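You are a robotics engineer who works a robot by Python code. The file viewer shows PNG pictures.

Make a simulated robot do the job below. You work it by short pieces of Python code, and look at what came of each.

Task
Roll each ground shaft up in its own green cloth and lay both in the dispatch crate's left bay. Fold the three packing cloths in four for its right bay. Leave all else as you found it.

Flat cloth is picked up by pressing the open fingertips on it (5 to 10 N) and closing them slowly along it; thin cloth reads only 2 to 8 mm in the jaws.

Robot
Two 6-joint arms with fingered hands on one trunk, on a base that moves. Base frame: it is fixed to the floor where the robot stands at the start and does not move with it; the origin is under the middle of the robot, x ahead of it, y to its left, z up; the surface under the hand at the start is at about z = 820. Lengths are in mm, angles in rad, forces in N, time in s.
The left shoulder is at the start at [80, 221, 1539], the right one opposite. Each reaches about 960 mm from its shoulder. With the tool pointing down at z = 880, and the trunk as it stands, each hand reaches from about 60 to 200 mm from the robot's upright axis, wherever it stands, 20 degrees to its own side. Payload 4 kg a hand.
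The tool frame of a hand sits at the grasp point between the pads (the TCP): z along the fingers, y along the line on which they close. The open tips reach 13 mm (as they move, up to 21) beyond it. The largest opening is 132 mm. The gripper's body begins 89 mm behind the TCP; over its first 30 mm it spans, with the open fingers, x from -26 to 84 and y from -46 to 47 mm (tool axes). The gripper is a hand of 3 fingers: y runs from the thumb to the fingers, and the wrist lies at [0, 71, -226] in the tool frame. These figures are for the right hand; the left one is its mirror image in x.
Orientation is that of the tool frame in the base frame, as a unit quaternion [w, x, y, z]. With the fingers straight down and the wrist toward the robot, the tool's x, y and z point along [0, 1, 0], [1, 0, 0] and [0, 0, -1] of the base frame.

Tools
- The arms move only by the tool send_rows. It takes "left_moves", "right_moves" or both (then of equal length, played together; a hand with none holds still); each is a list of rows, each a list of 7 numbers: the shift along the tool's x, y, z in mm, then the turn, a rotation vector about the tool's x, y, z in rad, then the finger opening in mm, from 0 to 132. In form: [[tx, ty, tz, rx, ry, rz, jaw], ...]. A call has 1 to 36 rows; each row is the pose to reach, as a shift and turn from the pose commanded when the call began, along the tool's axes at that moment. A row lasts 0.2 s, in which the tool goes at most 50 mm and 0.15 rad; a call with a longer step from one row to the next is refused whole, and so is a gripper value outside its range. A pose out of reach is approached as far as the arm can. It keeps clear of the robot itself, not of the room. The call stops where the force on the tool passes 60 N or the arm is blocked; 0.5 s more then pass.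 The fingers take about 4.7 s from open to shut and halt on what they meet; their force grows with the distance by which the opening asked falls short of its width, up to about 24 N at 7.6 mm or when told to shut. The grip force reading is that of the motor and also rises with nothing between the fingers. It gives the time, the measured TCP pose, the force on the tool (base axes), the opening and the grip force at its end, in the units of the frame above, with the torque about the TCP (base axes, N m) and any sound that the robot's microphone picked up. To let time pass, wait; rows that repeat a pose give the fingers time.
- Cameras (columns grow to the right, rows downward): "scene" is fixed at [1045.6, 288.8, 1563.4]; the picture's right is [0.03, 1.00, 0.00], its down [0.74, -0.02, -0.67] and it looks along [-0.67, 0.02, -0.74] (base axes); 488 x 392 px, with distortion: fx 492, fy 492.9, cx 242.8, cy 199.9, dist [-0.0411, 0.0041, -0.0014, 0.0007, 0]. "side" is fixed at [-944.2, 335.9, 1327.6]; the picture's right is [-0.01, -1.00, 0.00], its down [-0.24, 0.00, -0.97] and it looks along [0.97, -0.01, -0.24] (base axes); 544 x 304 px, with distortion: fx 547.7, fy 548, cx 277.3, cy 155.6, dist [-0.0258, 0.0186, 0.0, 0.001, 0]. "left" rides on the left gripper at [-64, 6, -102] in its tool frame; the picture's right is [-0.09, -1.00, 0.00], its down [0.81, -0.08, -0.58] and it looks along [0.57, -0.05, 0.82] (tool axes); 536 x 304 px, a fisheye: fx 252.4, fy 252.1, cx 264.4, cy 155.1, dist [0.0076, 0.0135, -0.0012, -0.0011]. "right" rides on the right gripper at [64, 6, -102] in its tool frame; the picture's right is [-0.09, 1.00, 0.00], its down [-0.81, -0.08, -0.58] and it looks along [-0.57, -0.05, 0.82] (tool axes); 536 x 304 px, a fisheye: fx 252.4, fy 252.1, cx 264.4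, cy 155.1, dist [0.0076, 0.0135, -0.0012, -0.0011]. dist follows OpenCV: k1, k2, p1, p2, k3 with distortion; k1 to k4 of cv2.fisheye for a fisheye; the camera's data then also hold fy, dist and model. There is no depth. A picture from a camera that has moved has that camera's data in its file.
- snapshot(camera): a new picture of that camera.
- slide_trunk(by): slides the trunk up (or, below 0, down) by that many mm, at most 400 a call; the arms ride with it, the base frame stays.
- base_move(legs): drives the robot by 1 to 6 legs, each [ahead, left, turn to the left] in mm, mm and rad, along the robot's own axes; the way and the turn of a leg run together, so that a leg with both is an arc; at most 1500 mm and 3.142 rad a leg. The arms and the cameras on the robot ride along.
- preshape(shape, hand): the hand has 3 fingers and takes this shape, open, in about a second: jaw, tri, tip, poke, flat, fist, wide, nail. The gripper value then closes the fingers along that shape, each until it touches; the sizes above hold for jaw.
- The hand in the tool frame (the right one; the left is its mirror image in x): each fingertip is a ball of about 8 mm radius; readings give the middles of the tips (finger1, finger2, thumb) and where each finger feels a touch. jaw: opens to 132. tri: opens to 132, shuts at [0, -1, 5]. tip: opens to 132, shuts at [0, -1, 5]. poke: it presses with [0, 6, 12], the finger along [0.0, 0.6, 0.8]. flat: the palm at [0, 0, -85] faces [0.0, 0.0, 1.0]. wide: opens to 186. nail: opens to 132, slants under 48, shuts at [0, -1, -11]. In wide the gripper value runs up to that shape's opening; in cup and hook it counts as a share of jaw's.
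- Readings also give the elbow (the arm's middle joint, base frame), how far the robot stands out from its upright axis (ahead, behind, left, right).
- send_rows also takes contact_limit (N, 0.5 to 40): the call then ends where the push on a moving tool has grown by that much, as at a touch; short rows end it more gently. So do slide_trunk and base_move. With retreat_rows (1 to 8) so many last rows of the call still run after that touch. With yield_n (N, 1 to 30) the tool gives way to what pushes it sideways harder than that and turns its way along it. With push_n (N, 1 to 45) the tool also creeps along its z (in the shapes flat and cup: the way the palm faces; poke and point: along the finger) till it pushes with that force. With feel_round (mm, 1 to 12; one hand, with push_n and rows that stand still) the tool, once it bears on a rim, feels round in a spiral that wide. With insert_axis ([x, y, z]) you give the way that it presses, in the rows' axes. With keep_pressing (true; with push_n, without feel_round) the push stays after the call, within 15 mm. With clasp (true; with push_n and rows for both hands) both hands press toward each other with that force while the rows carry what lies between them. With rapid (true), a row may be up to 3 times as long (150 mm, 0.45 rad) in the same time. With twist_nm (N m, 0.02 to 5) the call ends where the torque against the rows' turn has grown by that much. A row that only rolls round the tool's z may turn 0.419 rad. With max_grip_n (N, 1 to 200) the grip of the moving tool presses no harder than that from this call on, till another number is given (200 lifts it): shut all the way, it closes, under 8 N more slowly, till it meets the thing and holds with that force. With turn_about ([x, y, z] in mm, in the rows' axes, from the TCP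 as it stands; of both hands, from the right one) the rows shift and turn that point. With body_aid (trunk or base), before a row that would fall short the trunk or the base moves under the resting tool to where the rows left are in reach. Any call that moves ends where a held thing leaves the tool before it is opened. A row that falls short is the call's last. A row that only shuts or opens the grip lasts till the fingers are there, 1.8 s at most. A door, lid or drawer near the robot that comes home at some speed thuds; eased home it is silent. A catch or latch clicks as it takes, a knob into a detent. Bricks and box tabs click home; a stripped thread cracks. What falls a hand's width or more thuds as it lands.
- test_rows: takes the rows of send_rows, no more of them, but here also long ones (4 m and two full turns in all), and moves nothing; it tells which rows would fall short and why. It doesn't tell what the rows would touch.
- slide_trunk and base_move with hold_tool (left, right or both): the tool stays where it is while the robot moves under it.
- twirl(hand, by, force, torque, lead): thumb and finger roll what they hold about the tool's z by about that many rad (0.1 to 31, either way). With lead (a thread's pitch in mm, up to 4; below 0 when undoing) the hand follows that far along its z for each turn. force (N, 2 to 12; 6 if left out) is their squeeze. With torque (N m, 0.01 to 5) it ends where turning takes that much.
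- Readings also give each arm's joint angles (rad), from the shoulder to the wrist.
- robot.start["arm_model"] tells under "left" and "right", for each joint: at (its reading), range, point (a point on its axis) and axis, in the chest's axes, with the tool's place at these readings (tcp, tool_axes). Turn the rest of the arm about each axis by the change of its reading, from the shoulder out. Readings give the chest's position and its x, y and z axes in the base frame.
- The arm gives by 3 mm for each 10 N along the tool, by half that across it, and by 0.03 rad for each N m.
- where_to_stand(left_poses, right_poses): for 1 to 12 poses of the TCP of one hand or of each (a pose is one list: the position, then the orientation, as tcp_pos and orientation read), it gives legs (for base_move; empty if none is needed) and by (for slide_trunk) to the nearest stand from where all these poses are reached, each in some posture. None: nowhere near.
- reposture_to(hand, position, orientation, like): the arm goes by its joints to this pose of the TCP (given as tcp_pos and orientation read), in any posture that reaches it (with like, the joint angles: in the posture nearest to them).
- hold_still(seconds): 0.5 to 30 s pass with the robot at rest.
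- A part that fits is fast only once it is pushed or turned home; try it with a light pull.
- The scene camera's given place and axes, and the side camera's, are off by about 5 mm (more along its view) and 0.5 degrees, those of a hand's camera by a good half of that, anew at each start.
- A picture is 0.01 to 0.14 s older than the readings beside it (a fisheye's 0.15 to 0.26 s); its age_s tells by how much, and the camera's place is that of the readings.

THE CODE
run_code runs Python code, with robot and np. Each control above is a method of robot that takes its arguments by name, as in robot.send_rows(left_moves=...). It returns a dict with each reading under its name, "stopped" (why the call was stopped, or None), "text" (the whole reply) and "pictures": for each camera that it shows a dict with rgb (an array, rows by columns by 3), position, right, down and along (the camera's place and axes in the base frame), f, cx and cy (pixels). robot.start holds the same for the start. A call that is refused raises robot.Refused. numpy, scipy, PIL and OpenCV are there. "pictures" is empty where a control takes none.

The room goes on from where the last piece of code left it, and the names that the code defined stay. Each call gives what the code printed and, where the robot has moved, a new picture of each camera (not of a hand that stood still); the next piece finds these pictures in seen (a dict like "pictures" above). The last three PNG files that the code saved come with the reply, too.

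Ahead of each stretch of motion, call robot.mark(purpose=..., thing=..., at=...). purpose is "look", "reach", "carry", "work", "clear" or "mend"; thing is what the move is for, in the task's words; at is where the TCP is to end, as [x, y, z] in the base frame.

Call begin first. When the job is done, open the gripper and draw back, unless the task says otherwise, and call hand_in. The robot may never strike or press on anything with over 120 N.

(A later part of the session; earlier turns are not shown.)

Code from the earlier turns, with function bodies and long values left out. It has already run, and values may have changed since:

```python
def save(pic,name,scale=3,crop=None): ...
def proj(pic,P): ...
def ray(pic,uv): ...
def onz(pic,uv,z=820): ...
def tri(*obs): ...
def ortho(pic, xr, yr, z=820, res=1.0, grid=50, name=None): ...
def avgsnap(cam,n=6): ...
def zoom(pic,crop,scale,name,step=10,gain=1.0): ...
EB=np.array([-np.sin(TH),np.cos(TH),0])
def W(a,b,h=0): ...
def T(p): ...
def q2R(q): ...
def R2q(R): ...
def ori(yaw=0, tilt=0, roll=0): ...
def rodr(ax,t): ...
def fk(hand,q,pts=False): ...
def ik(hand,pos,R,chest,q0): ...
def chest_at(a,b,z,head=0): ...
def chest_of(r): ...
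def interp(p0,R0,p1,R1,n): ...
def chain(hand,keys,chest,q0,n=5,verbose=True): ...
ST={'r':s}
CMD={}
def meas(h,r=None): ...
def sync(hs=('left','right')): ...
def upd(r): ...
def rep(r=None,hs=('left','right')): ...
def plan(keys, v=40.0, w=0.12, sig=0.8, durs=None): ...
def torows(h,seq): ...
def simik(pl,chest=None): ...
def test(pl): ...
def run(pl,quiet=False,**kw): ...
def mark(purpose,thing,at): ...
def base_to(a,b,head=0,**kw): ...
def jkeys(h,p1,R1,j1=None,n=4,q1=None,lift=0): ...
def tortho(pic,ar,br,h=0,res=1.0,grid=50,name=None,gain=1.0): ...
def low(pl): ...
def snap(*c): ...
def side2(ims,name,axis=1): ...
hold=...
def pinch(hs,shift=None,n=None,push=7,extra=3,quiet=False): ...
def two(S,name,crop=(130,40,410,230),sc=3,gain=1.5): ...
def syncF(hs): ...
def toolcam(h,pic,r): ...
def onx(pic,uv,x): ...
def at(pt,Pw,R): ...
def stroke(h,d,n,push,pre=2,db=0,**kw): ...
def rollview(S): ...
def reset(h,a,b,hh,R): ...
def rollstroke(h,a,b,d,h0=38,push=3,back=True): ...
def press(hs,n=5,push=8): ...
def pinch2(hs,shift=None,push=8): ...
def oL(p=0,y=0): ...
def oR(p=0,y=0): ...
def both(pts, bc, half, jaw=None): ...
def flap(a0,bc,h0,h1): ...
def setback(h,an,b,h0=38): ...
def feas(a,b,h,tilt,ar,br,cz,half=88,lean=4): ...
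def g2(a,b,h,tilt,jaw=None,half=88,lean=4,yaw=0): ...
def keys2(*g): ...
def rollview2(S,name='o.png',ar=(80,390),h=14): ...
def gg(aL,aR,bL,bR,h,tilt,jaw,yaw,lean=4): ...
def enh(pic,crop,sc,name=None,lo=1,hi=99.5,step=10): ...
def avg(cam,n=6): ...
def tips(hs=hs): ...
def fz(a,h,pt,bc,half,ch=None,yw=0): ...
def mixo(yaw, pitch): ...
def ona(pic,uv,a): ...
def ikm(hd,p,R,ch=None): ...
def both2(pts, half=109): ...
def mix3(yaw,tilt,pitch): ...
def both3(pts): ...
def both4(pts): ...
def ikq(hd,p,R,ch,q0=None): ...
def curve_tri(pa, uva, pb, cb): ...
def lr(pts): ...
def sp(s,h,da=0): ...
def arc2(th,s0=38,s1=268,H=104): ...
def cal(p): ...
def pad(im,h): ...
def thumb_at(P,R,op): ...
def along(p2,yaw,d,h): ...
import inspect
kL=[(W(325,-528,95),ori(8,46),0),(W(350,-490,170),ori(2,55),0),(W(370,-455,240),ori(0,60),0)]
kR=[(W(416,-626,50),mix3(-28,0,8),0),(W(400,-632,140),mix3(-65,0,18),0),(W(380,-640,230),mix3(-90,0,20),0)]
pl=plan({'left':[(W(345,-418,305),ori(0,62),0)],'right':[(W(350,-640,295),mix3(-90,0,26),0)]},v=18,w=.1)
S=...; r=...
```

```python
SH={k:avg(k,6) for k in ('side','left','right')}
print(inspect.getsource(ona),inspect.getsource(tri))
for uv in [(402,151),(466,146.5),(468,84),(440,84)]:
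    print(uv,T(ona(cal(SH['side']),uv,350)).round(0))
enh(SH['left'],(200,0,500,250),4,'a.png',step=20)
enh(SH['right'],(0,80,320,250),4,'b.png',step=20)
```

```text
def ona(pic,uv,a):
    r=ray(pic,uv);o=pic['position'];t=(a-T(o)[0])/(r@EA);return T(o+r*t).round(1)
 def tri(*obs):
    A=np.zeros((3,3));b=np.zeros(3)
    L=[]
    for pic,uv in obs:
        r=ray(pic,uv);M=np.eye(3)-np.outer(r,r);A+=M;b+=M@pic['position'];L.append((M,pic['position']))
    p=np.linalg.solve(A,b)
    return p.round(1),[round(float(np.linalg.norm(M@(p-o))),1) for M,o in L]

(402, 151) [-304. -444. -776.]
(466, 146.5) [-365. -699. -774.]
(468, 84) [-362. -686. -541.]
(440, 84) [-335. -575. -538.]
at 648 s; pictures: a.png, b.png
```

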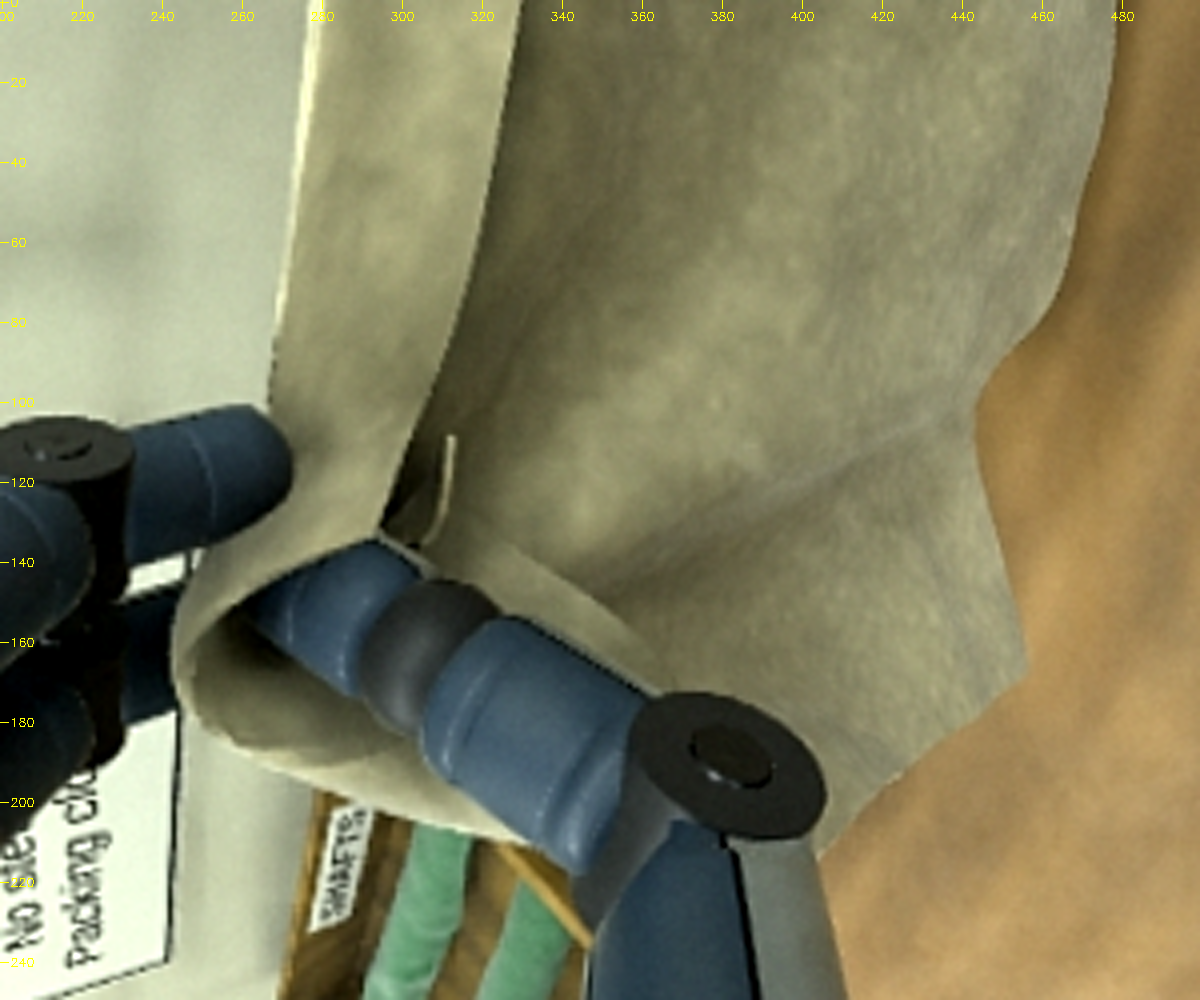

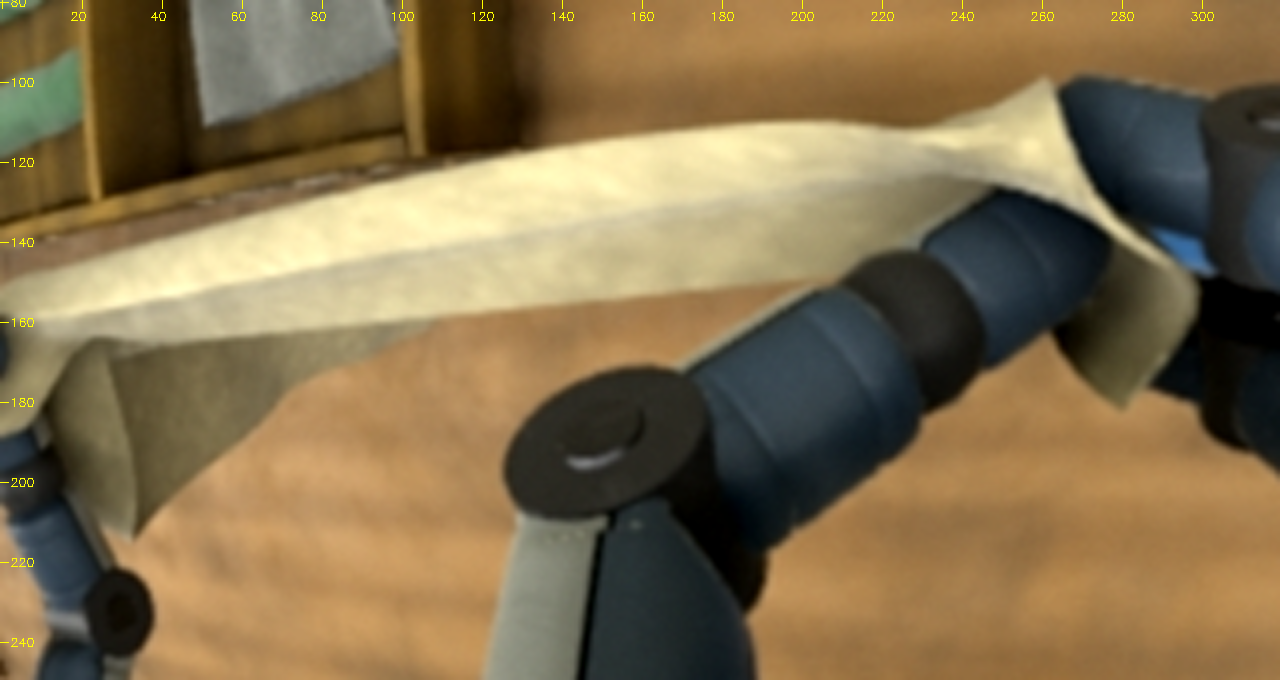

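```python
for uv in [(402,151),(466,146.5),(468,84),(440,84),(409,96),(405,125)]:
    print(uv,ona(cal(SH['side']),uv,350))
p,e=tri((SH['left'],(312.5,108.5)),(SH['right'],(33,214)));print(T(p),e)
p,e=tri((SH['left'],(456,166)),(cal(SH['side']),(402,151)));print(T(p),e)
p,e=tri((SH['right'],(280,181)),(cal(SH['side']),(476,76)));print(T(p),e)
enh(SH['side'],(385,55,495,165),8,'c.png',step=10)
```

```text
(402, 151) [ 350.  -373.4   44.3]
(466, 146.5) [ 350.  -635.    46.1]
(468, 84) [ 350.  -621.6  279.2]
(440, 84) [ 350.  -507.9  282.3]
(409, 96) [ 350.  -388.6  243.2]
(405, 125) [ 350.  -379.4  139.5]
[ 312.82421369 -456.0266098   302.4       ] [5.0, 5.0]
[ 314.18536692 -355.81384982   53.1       ] [1.3, 1.3]
[ 334.05791255 -642.62752093  309.3       ] [1.4, 1.4]
at 648 s; pictures: c.png
```

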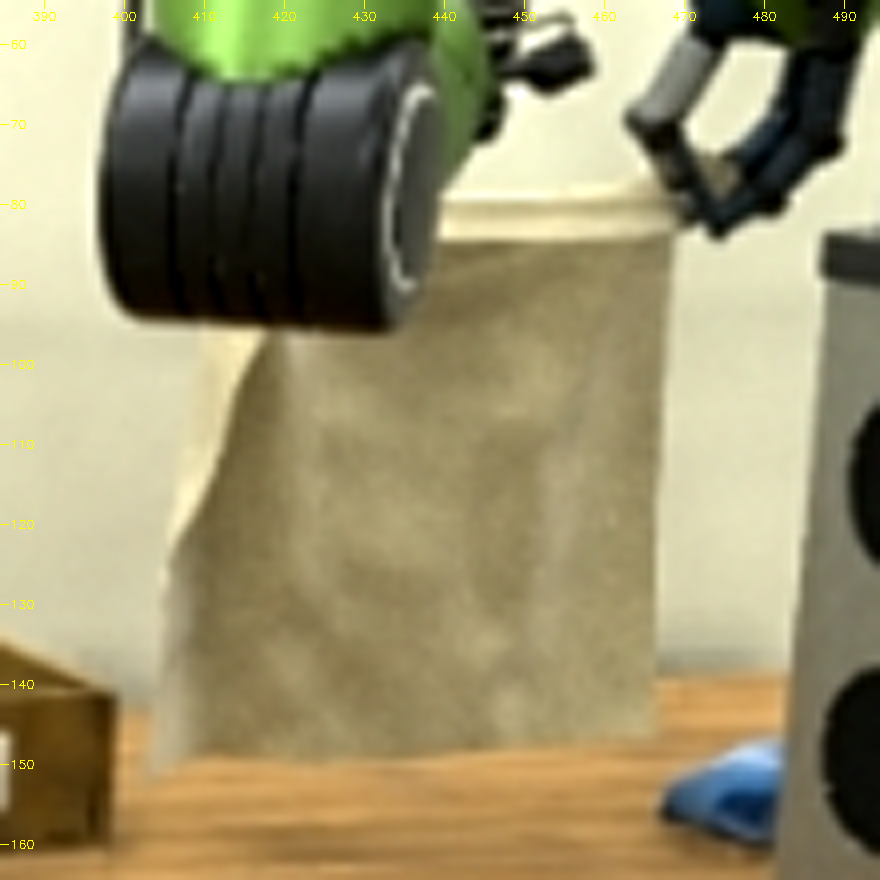

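```python
print(proj(SH['right'],W(314,-356,53)))
print('CMD',T(CMD['left'][0]),T(CMD['right'][0]))
mark('work','cream packing cloth: slide the left fingers along the hem to the corner',W(345,-380,305))
r=run(hold(['left'],4),max_grip_n=3,quiet=True);rep(r)
```

```text
[110.45235404 160.44632055]
CMD [ 345. -418.  305.] [ 350. -640.  295.]
t 649.5 stopped: None
  left abh [ 344.2 -419.9  305.1] F [ 0.1 -4.4 -0.2] open 2.0 grip 3.9 q [-0.76 -0.37  2.4  -0.26 -1.74  0.67]
  right abh [ 349.2 -639.6  294.6] F [-2.5  3.7 -2.3] open 4.0 grip 24.6 q [ 0.02 -0.31  2.43  0.71 -1.66  1.63]
  | left_mean force: [2.47, -8.78, -0.55] | right_mean force: [-4.05, 7.58, -2.21] | left joints allow a turn about the tool's z of: [3.84, -1.92]
at 650 s; pictures: scene, left, side
```

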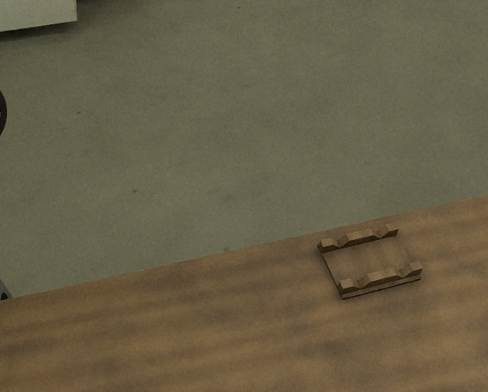

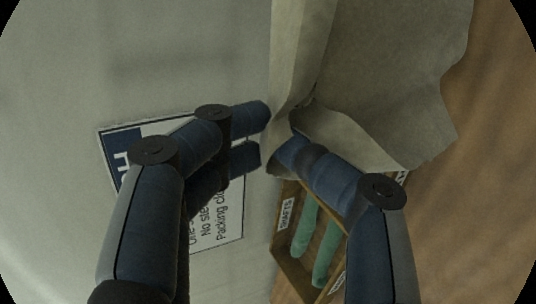

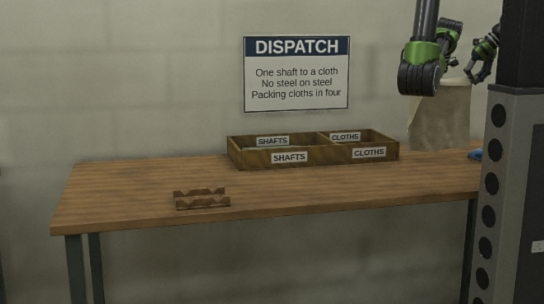

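```python
S={k:avg(k,3) for k in ('side','left','right')}
print(ST['r']['left_fingertips'])
enh(S['left'],(200,0,500,250),4,'a.png',step=20)
enh(S['right'],(0,80,320,250),4,'b.png',step=20)
enh(S['side'],(385,55,495,165),7,'c.png',step=10)
```

```text
[[-12.3, 7.2, 4.6], [11.8, 7.6, 5.5], [0.5, -8.8, 3.5]]
at 651 s; pictures: a.png, b.png, c.png
```

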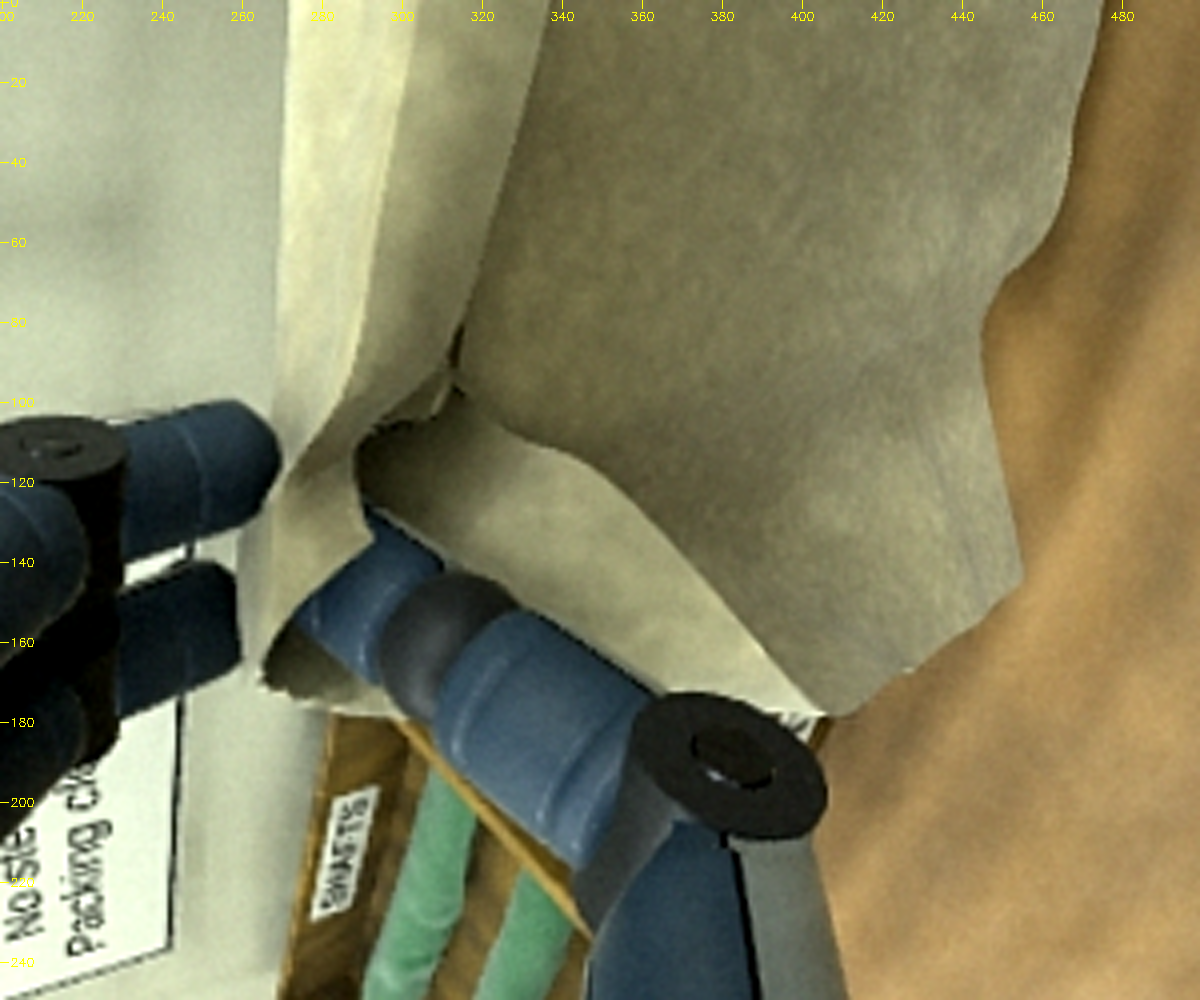

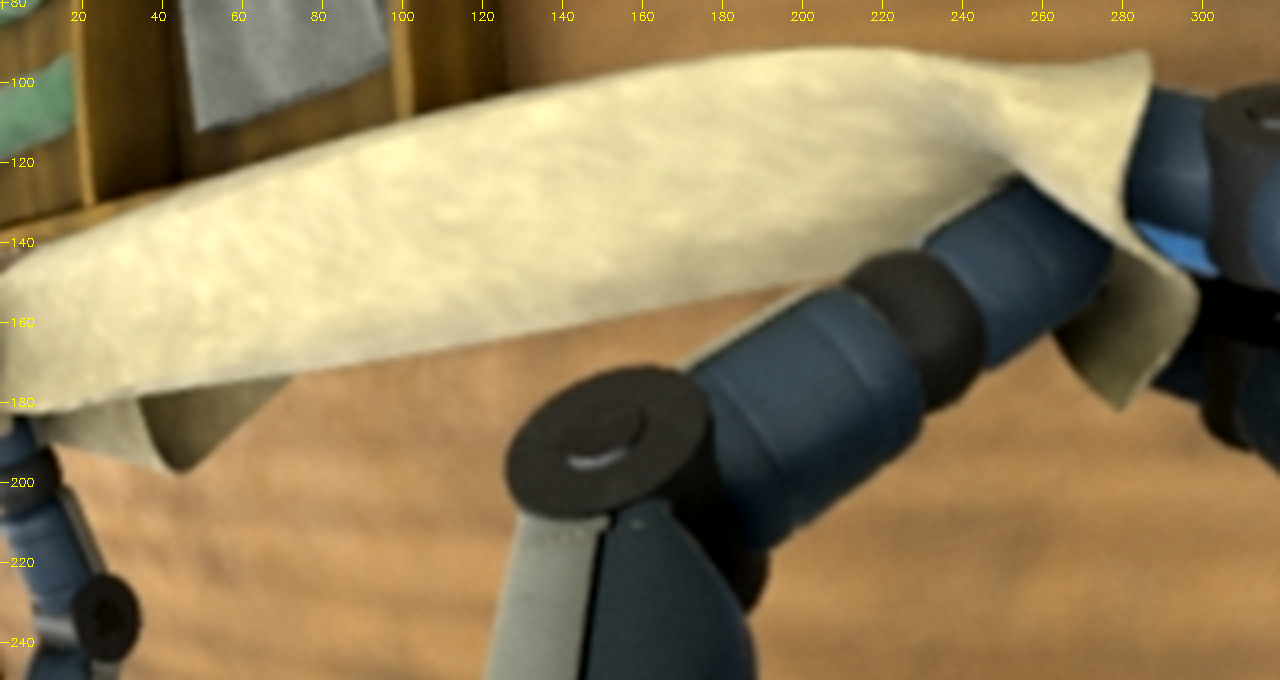

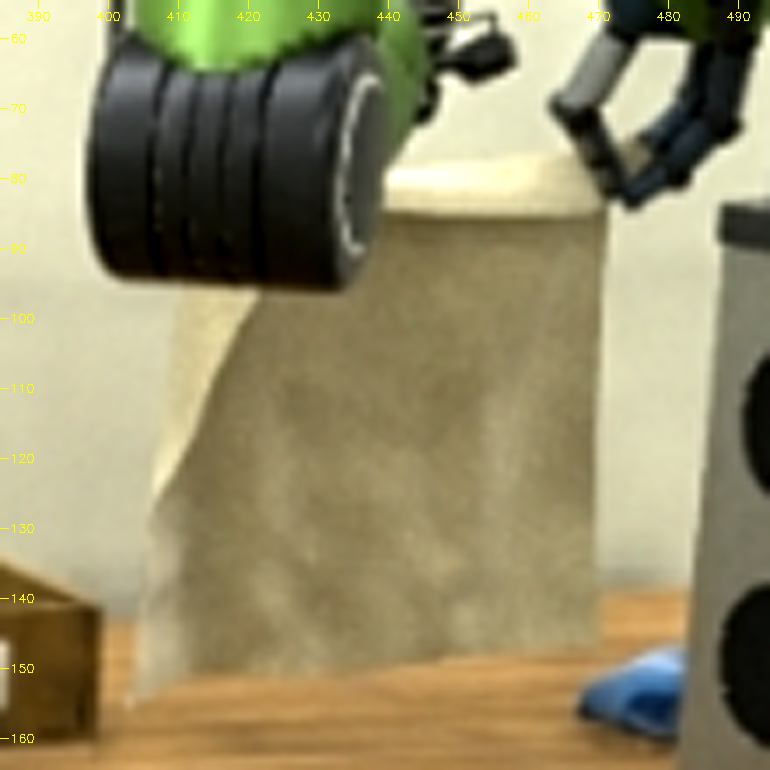

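```python
p,R=CMD['left'];print(T(p))
pl={'left':[(p,R,0)]*2+[(p+EB*d,R,0) for d in (4,8,12,16,20)]}
r=run(pl,max_grip_n=9,contact_limit=9,quiet=True);rep(r);print(r['left_fingertips'])
S={k:avg(k,3) for k in ('side','left','right')}
enh(S['left'],(200,0,500,250),4,'a.png',step=20)
enh(S['side'],(385,55,495,165),7,'c.png',step=10)
```

```text
[ 345. -418.  305.]
t 653.5 stopped: stopped in row 7 (left hand): the force on the tool changed by as much as was asked; the commanded pose now lies on the row's line, as far along as the tool got
  left abh [ 344.4 -410.6  304.9] F [ 0.6 -7.7  0.7] open 2.0 grip 8.8 q [-0.73 -0.39  2.41 -0.25 -1.73  0.65]
  right abh [ 349.1 -636.6  294.1] F [-2.2  7.1 -2.2] open 4.0 grip 24.0 q [ 0.01 -0.31  2.43  0.71 -1.65  1.63]
  | left joints allow a turn about the tool's z of: [3.84, -1.92] | stopped in row 7 (left hand): the force on the tool changed by as much as was asked; the commanded pose now lies on the row's line, as far along as the tool got
[[-12.3, 7.2, 4.6], [11.6, 6.7, 3.9], [0.5, -8.8, 3.5]]
at 655 s; pictures: scene, right, left, side, a.png, c.png
```

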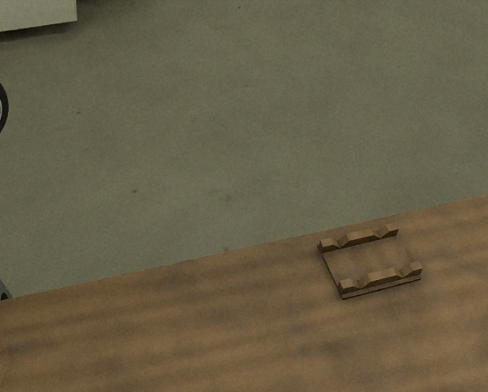

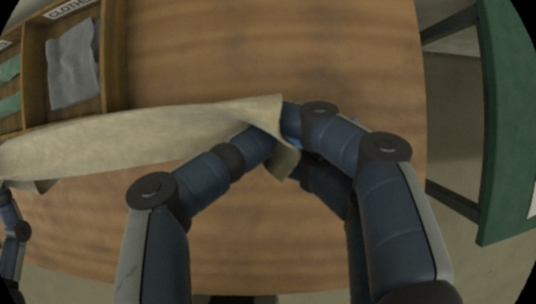

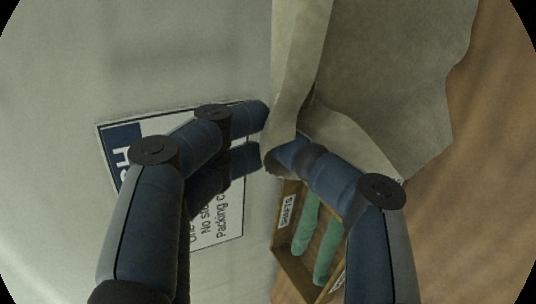

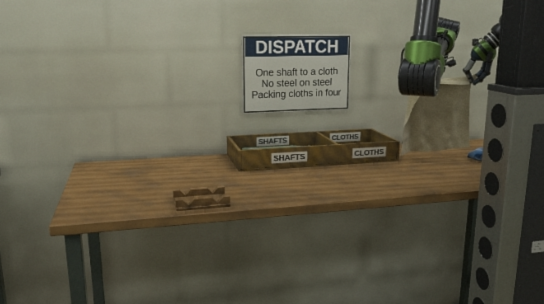

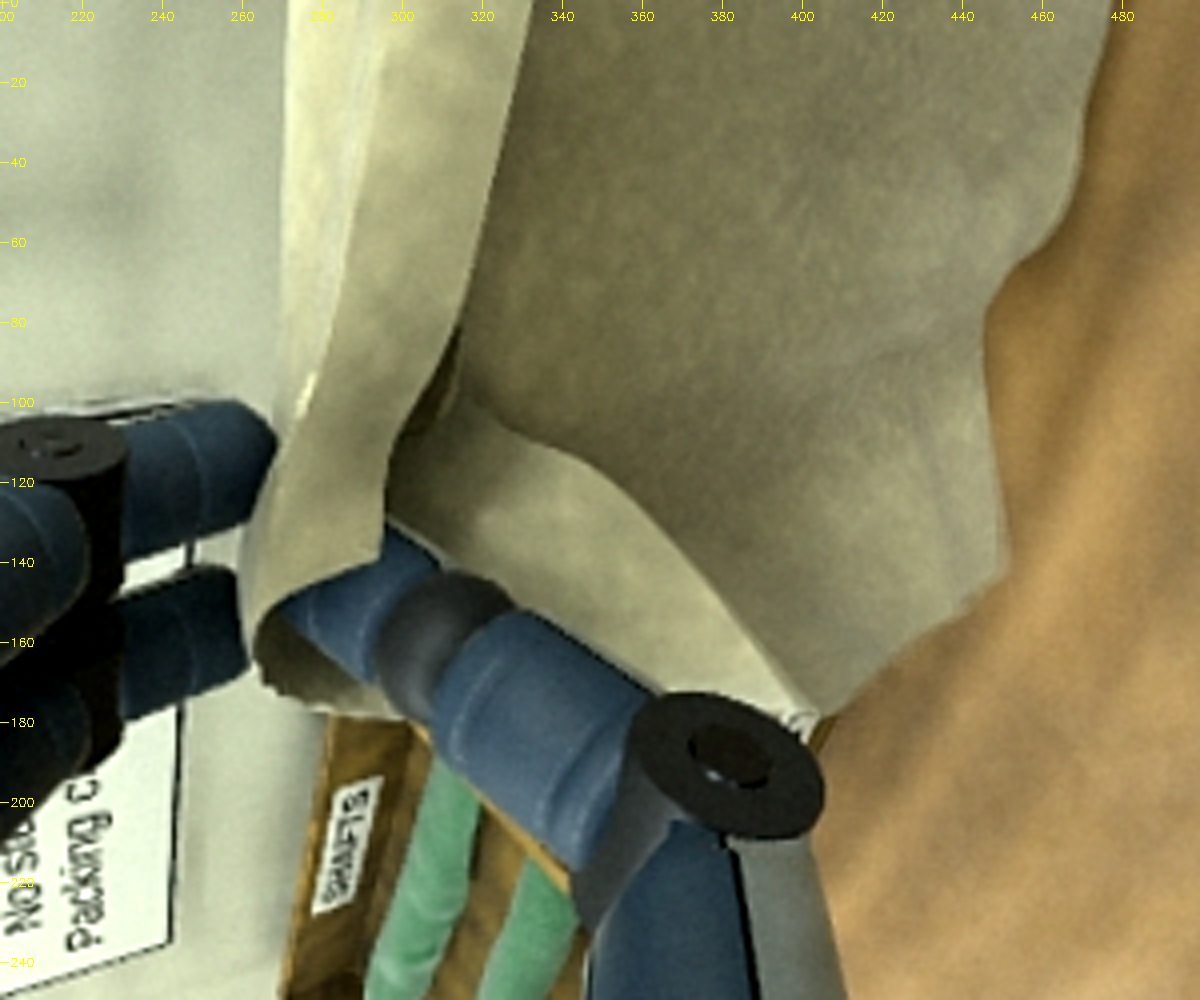

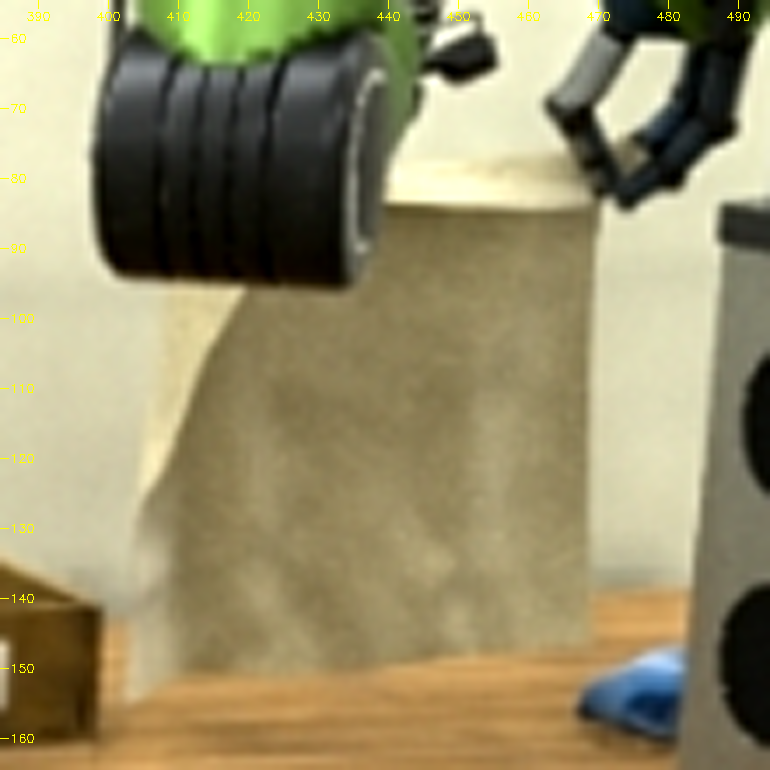

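```python
p,R=CMD['left'];print(T(p))
pl={'left':[(p,R,0)]*2+[(p+EB*d,R,0) for d in (4,8,12,16)]}
r=run(pl,max_grip_n=3,contact_limit=12,quiet=True);rep(r);print(r['left_fingertips'])
S={k:avg(k,3) for k in ('side','left','right')}
enh(S['left'],(200,0,500,250),4,'a.png',step=20)
enh(S['side'],(385,55,495,165),7,'c.png',step=10)
```

```text
[ 344.40930346 -410.60995972  304.9       ]
t 656.4 stopped: None
  left abh [ 344.  -393.2  304.9] F [ 0.5 -4.1  0.4] open 0.0 grip 2.8 q [-0.67 -0.42  2.44 -0.23 -1.7   0.6 ]
  right abh [ 348.9 -637.4  294. ] F [-2.5  2.6 -2.7] open 3.8 grip 23.7 q [ 0.01 -0.31  2.43  0.71 -1.65  1.63]
  | left joints allow a turn about the tool's z of: [3.84, -2.094]
[[-12.3, 7.2, 4.6], [12.2, 6.7, 4.3], [-0.2, -7.2, 3.5]]
at 658 s; pictures: scene, left, side, a.png, c.png
```

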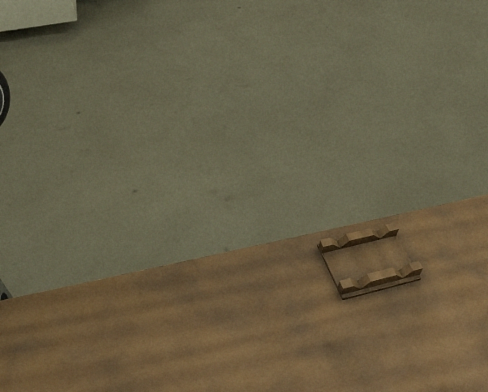

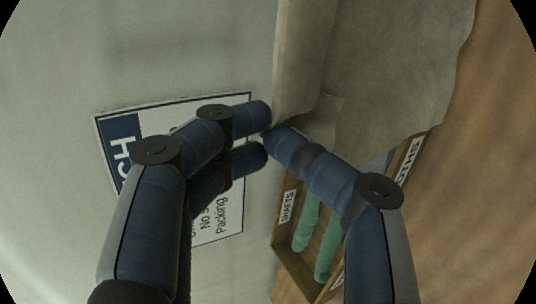

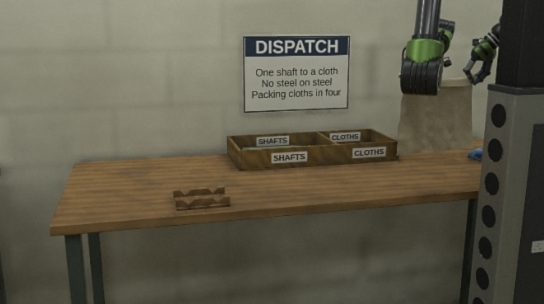

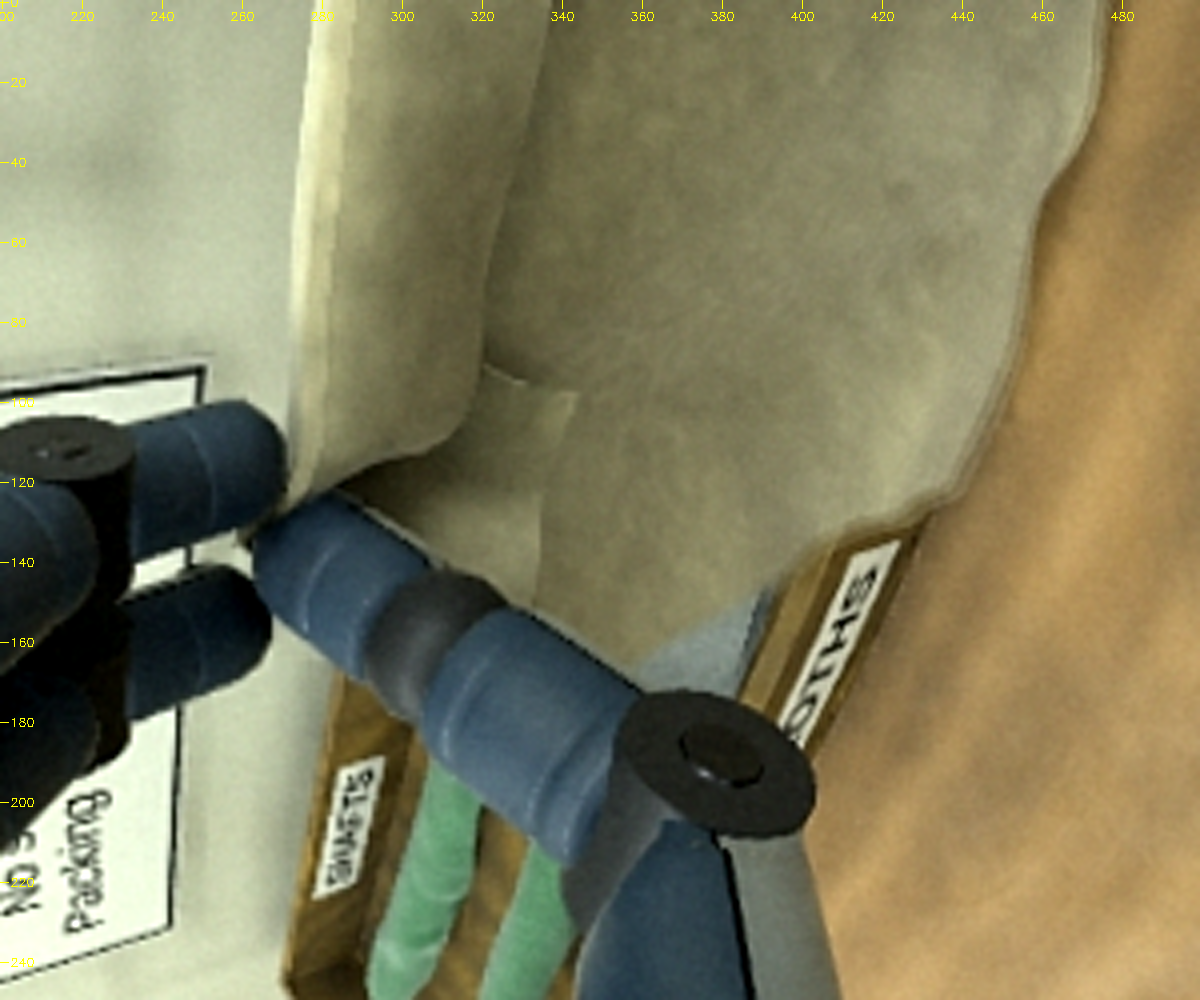

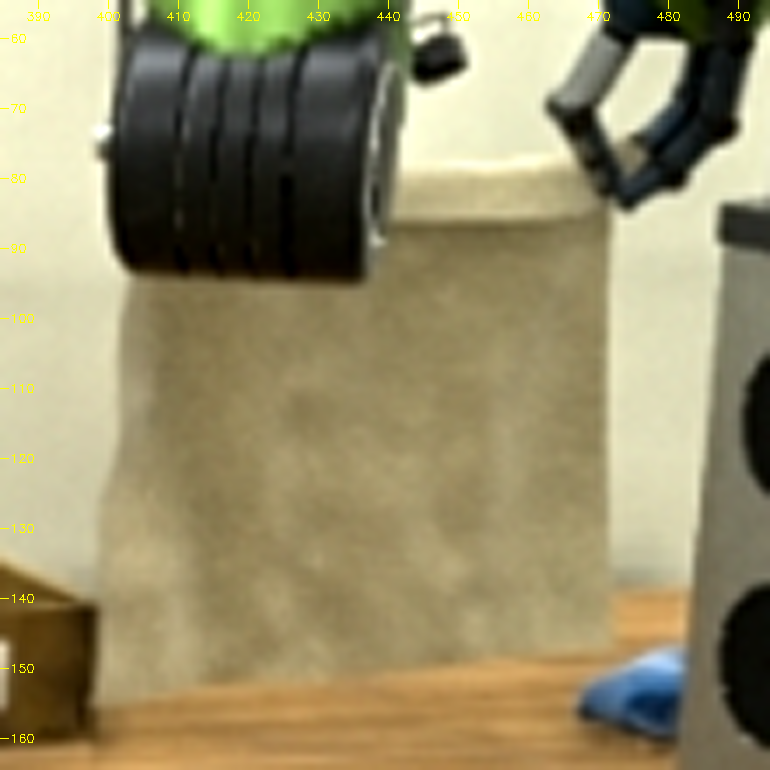

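```python
p,R=CMD['left'];print(T(p))
pl={'left':[(p-EB*1.5,R,0)]*3}
r=run(pl,max_grip_n=200,quiet=True);rep(r);print(r['left_fingertips'])
S={k:avg(k,4) for k in ('side','left','right')}
enh(S['left'],(220,40,400,200),6,'a.png',step=20)
enh(S['right'],(0,80,320,250),4,'b.png',step=20)
enh(S['side'],(385,55,495,165),7,'c.png',step=10)
```

```text
[ 344.40930346 -394.60995972  304.9       ]
t 660.8 stopped: None
  left abh [ 344.7 -395.4  305.4] F [-0.1 -3.   0.3] open 0.0 grip 23.3 q [-0.67 -0.42  2.44 -0.24 -1.71  0.6 ]
  right abh [ 348.9 -637.5  294. ] F [-1.9  1.9 -2.4] open 3.8 grip 24.1 q [ 0.01 -0.31  2.43  0.71 -1.65  1.63]
  | left_mean force: [0.88, -3.06, 0.38] | right_mean force: [-2.67, 1.59, -2.5] | left joints allow a turn about the tool's z of: [3.84, -2.094]
[[-13.2, 5.1, 4.1], [12.6, 1.4, 1.9], [-0.1, -2.7, 1.1]]
at 662 s; pictures: scene, side, a.png, b.png, c.png
```

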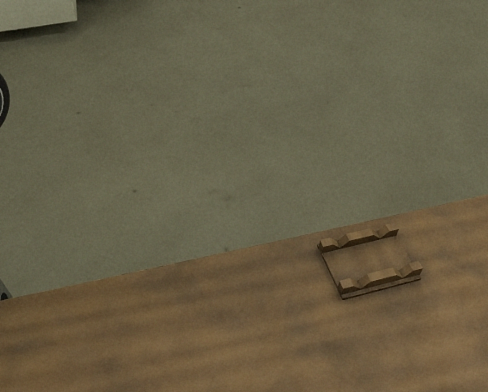

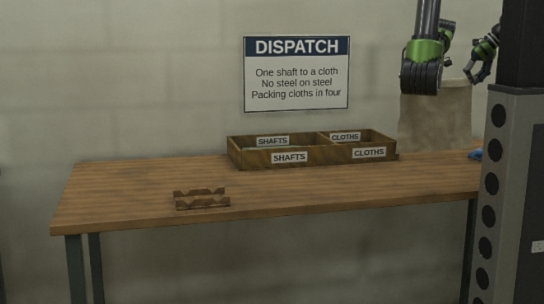

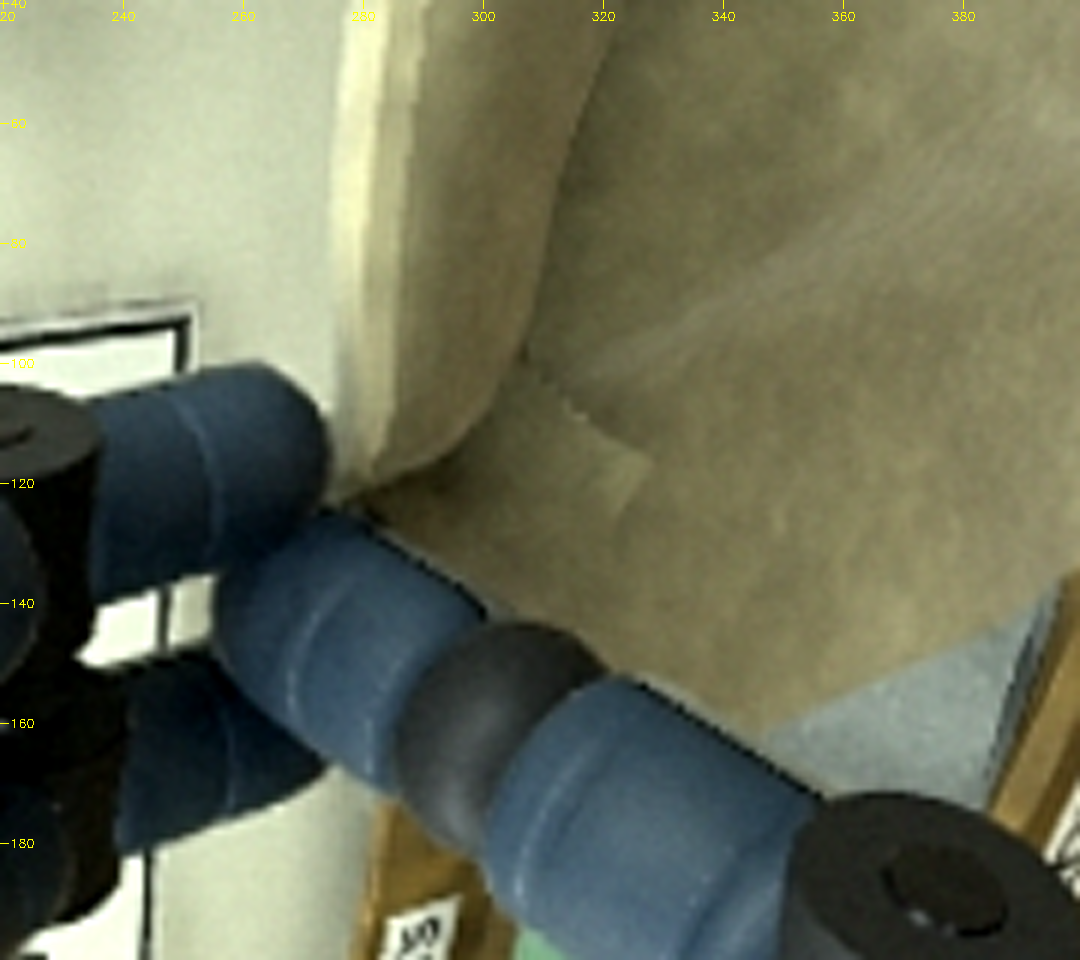

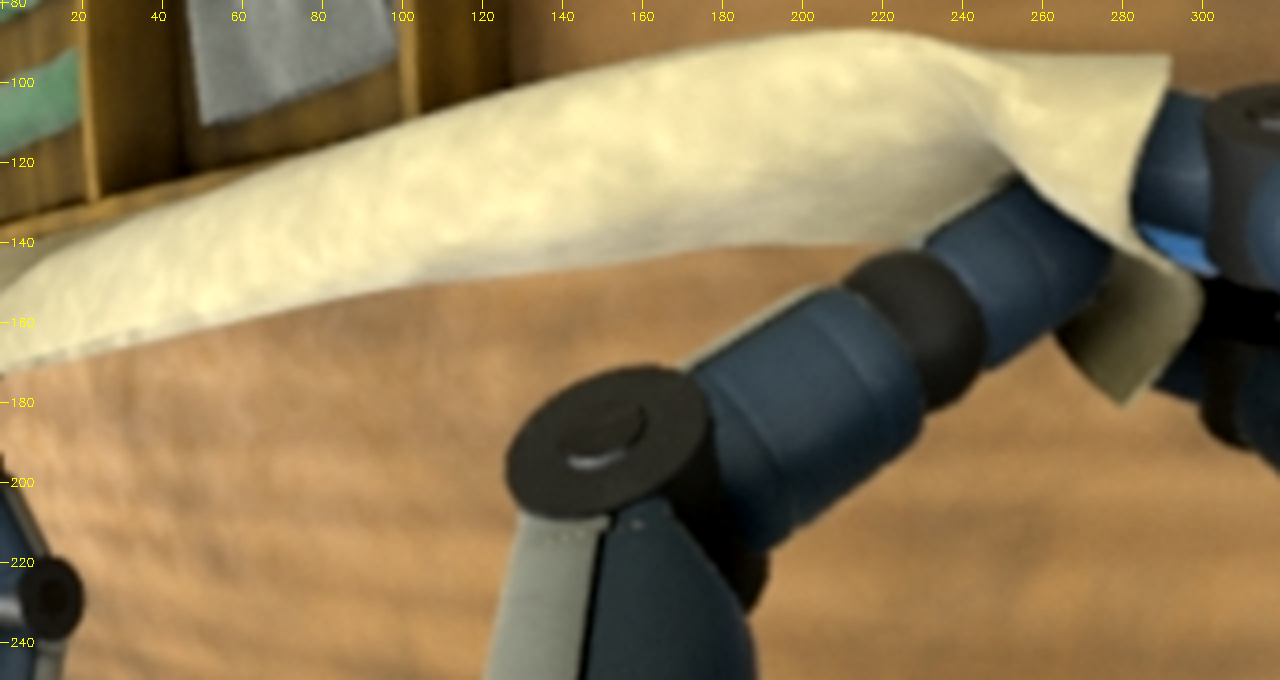

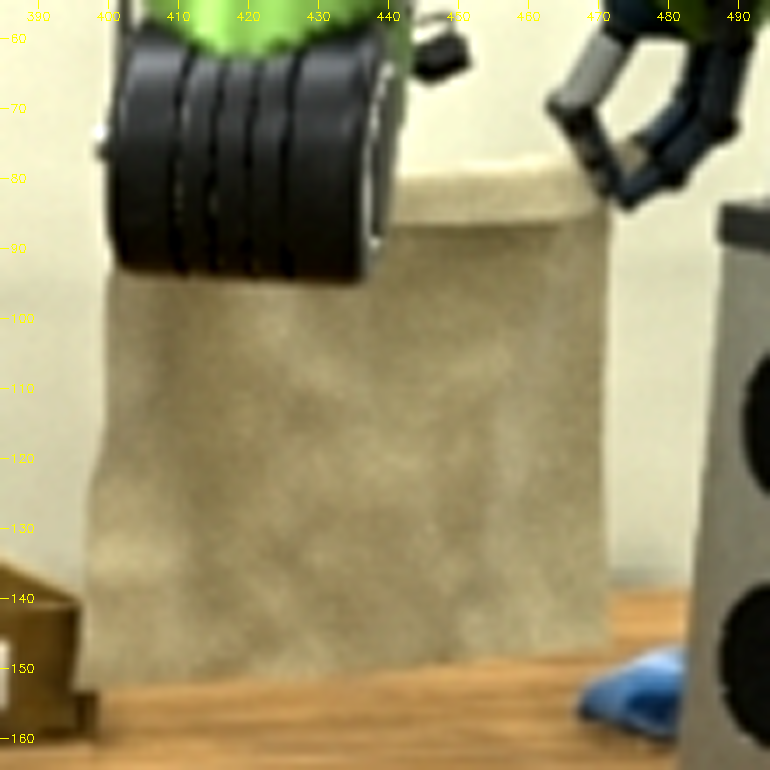

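```python
mark('carry','cream packing cloth: to the front of the table',W(25,-395,305))
r=base_to(-389,-487)
S={k:avg(k,3) for k in ('side','left','right')}
two(S,'b.png',crop=(0,0,536,304),sc=1.5,gain=1.3)
enh(S['side'],(390,50,544,220),5,'c.png',step=20)
```

```text
t 664.1 stopped: None
  left abh [  27.1 -394.6  304.4] F [-0.1 -2.9  0. ] open 0.0 grip 24.3 q [-0.68 -0.41  2.43 -0.24 -1.71  0.6 ]
  right abh [  30.8 -637.1  293.3] F [-2.   2.  -2.3] open 3.8 grip 24.1 q [ 0.01 -0.3   2.43  0.71 -1.66  1.63]
  base ab [-386.3 -486.9] head 0.0 chest z 1538.7
at 665 s; pictures: scene, right, left, side, b.png, c.png
```

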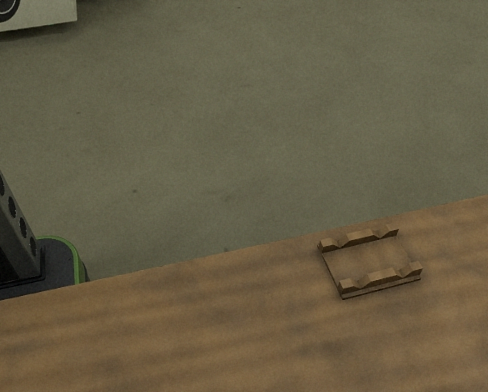

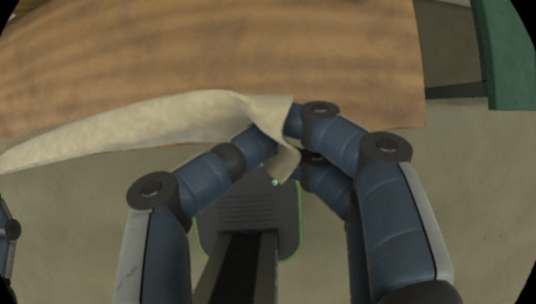

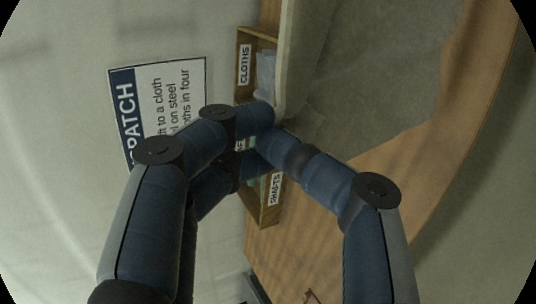

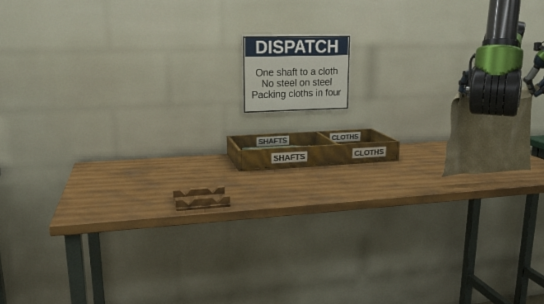

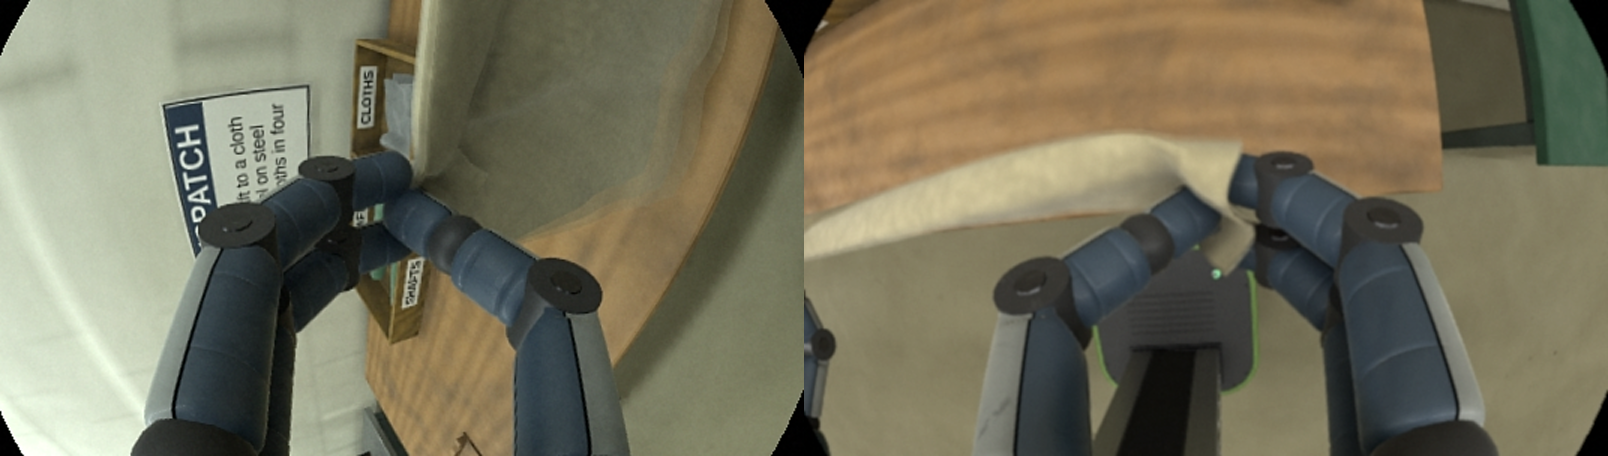

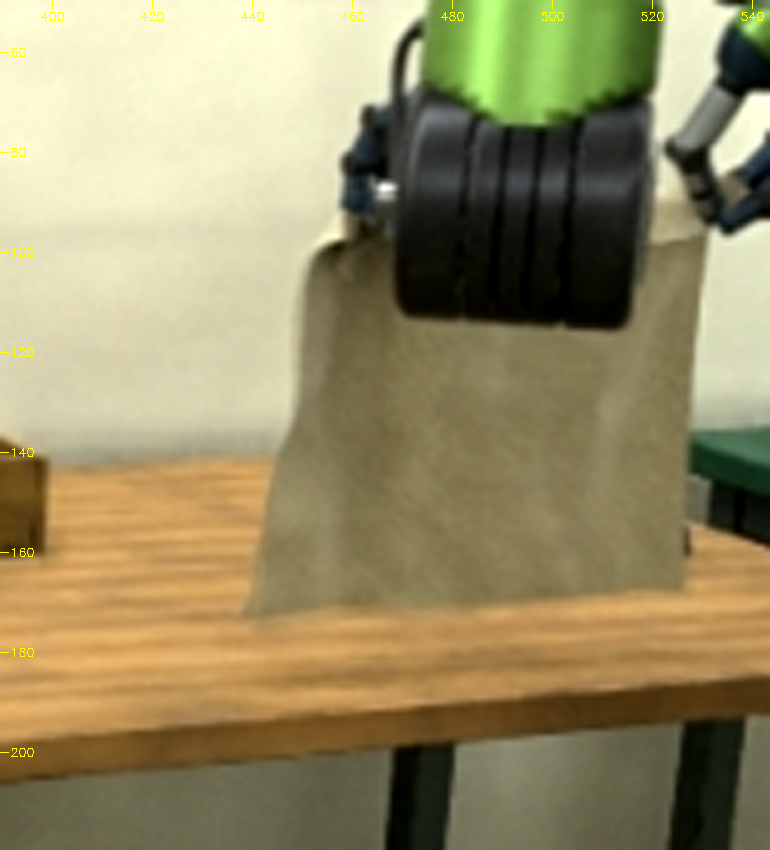

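```python
import time;time.sleep(1.5)
S={k:avg(k,3) for k in ('side','left')}
enh(S['left'],(220,0,520,220),4,'a.png',step=20)
enh(S['side'],(420,60,544,190),7,'c.png',step=10)
```

```text
at 668 s; pictures: a.png, c.png
```

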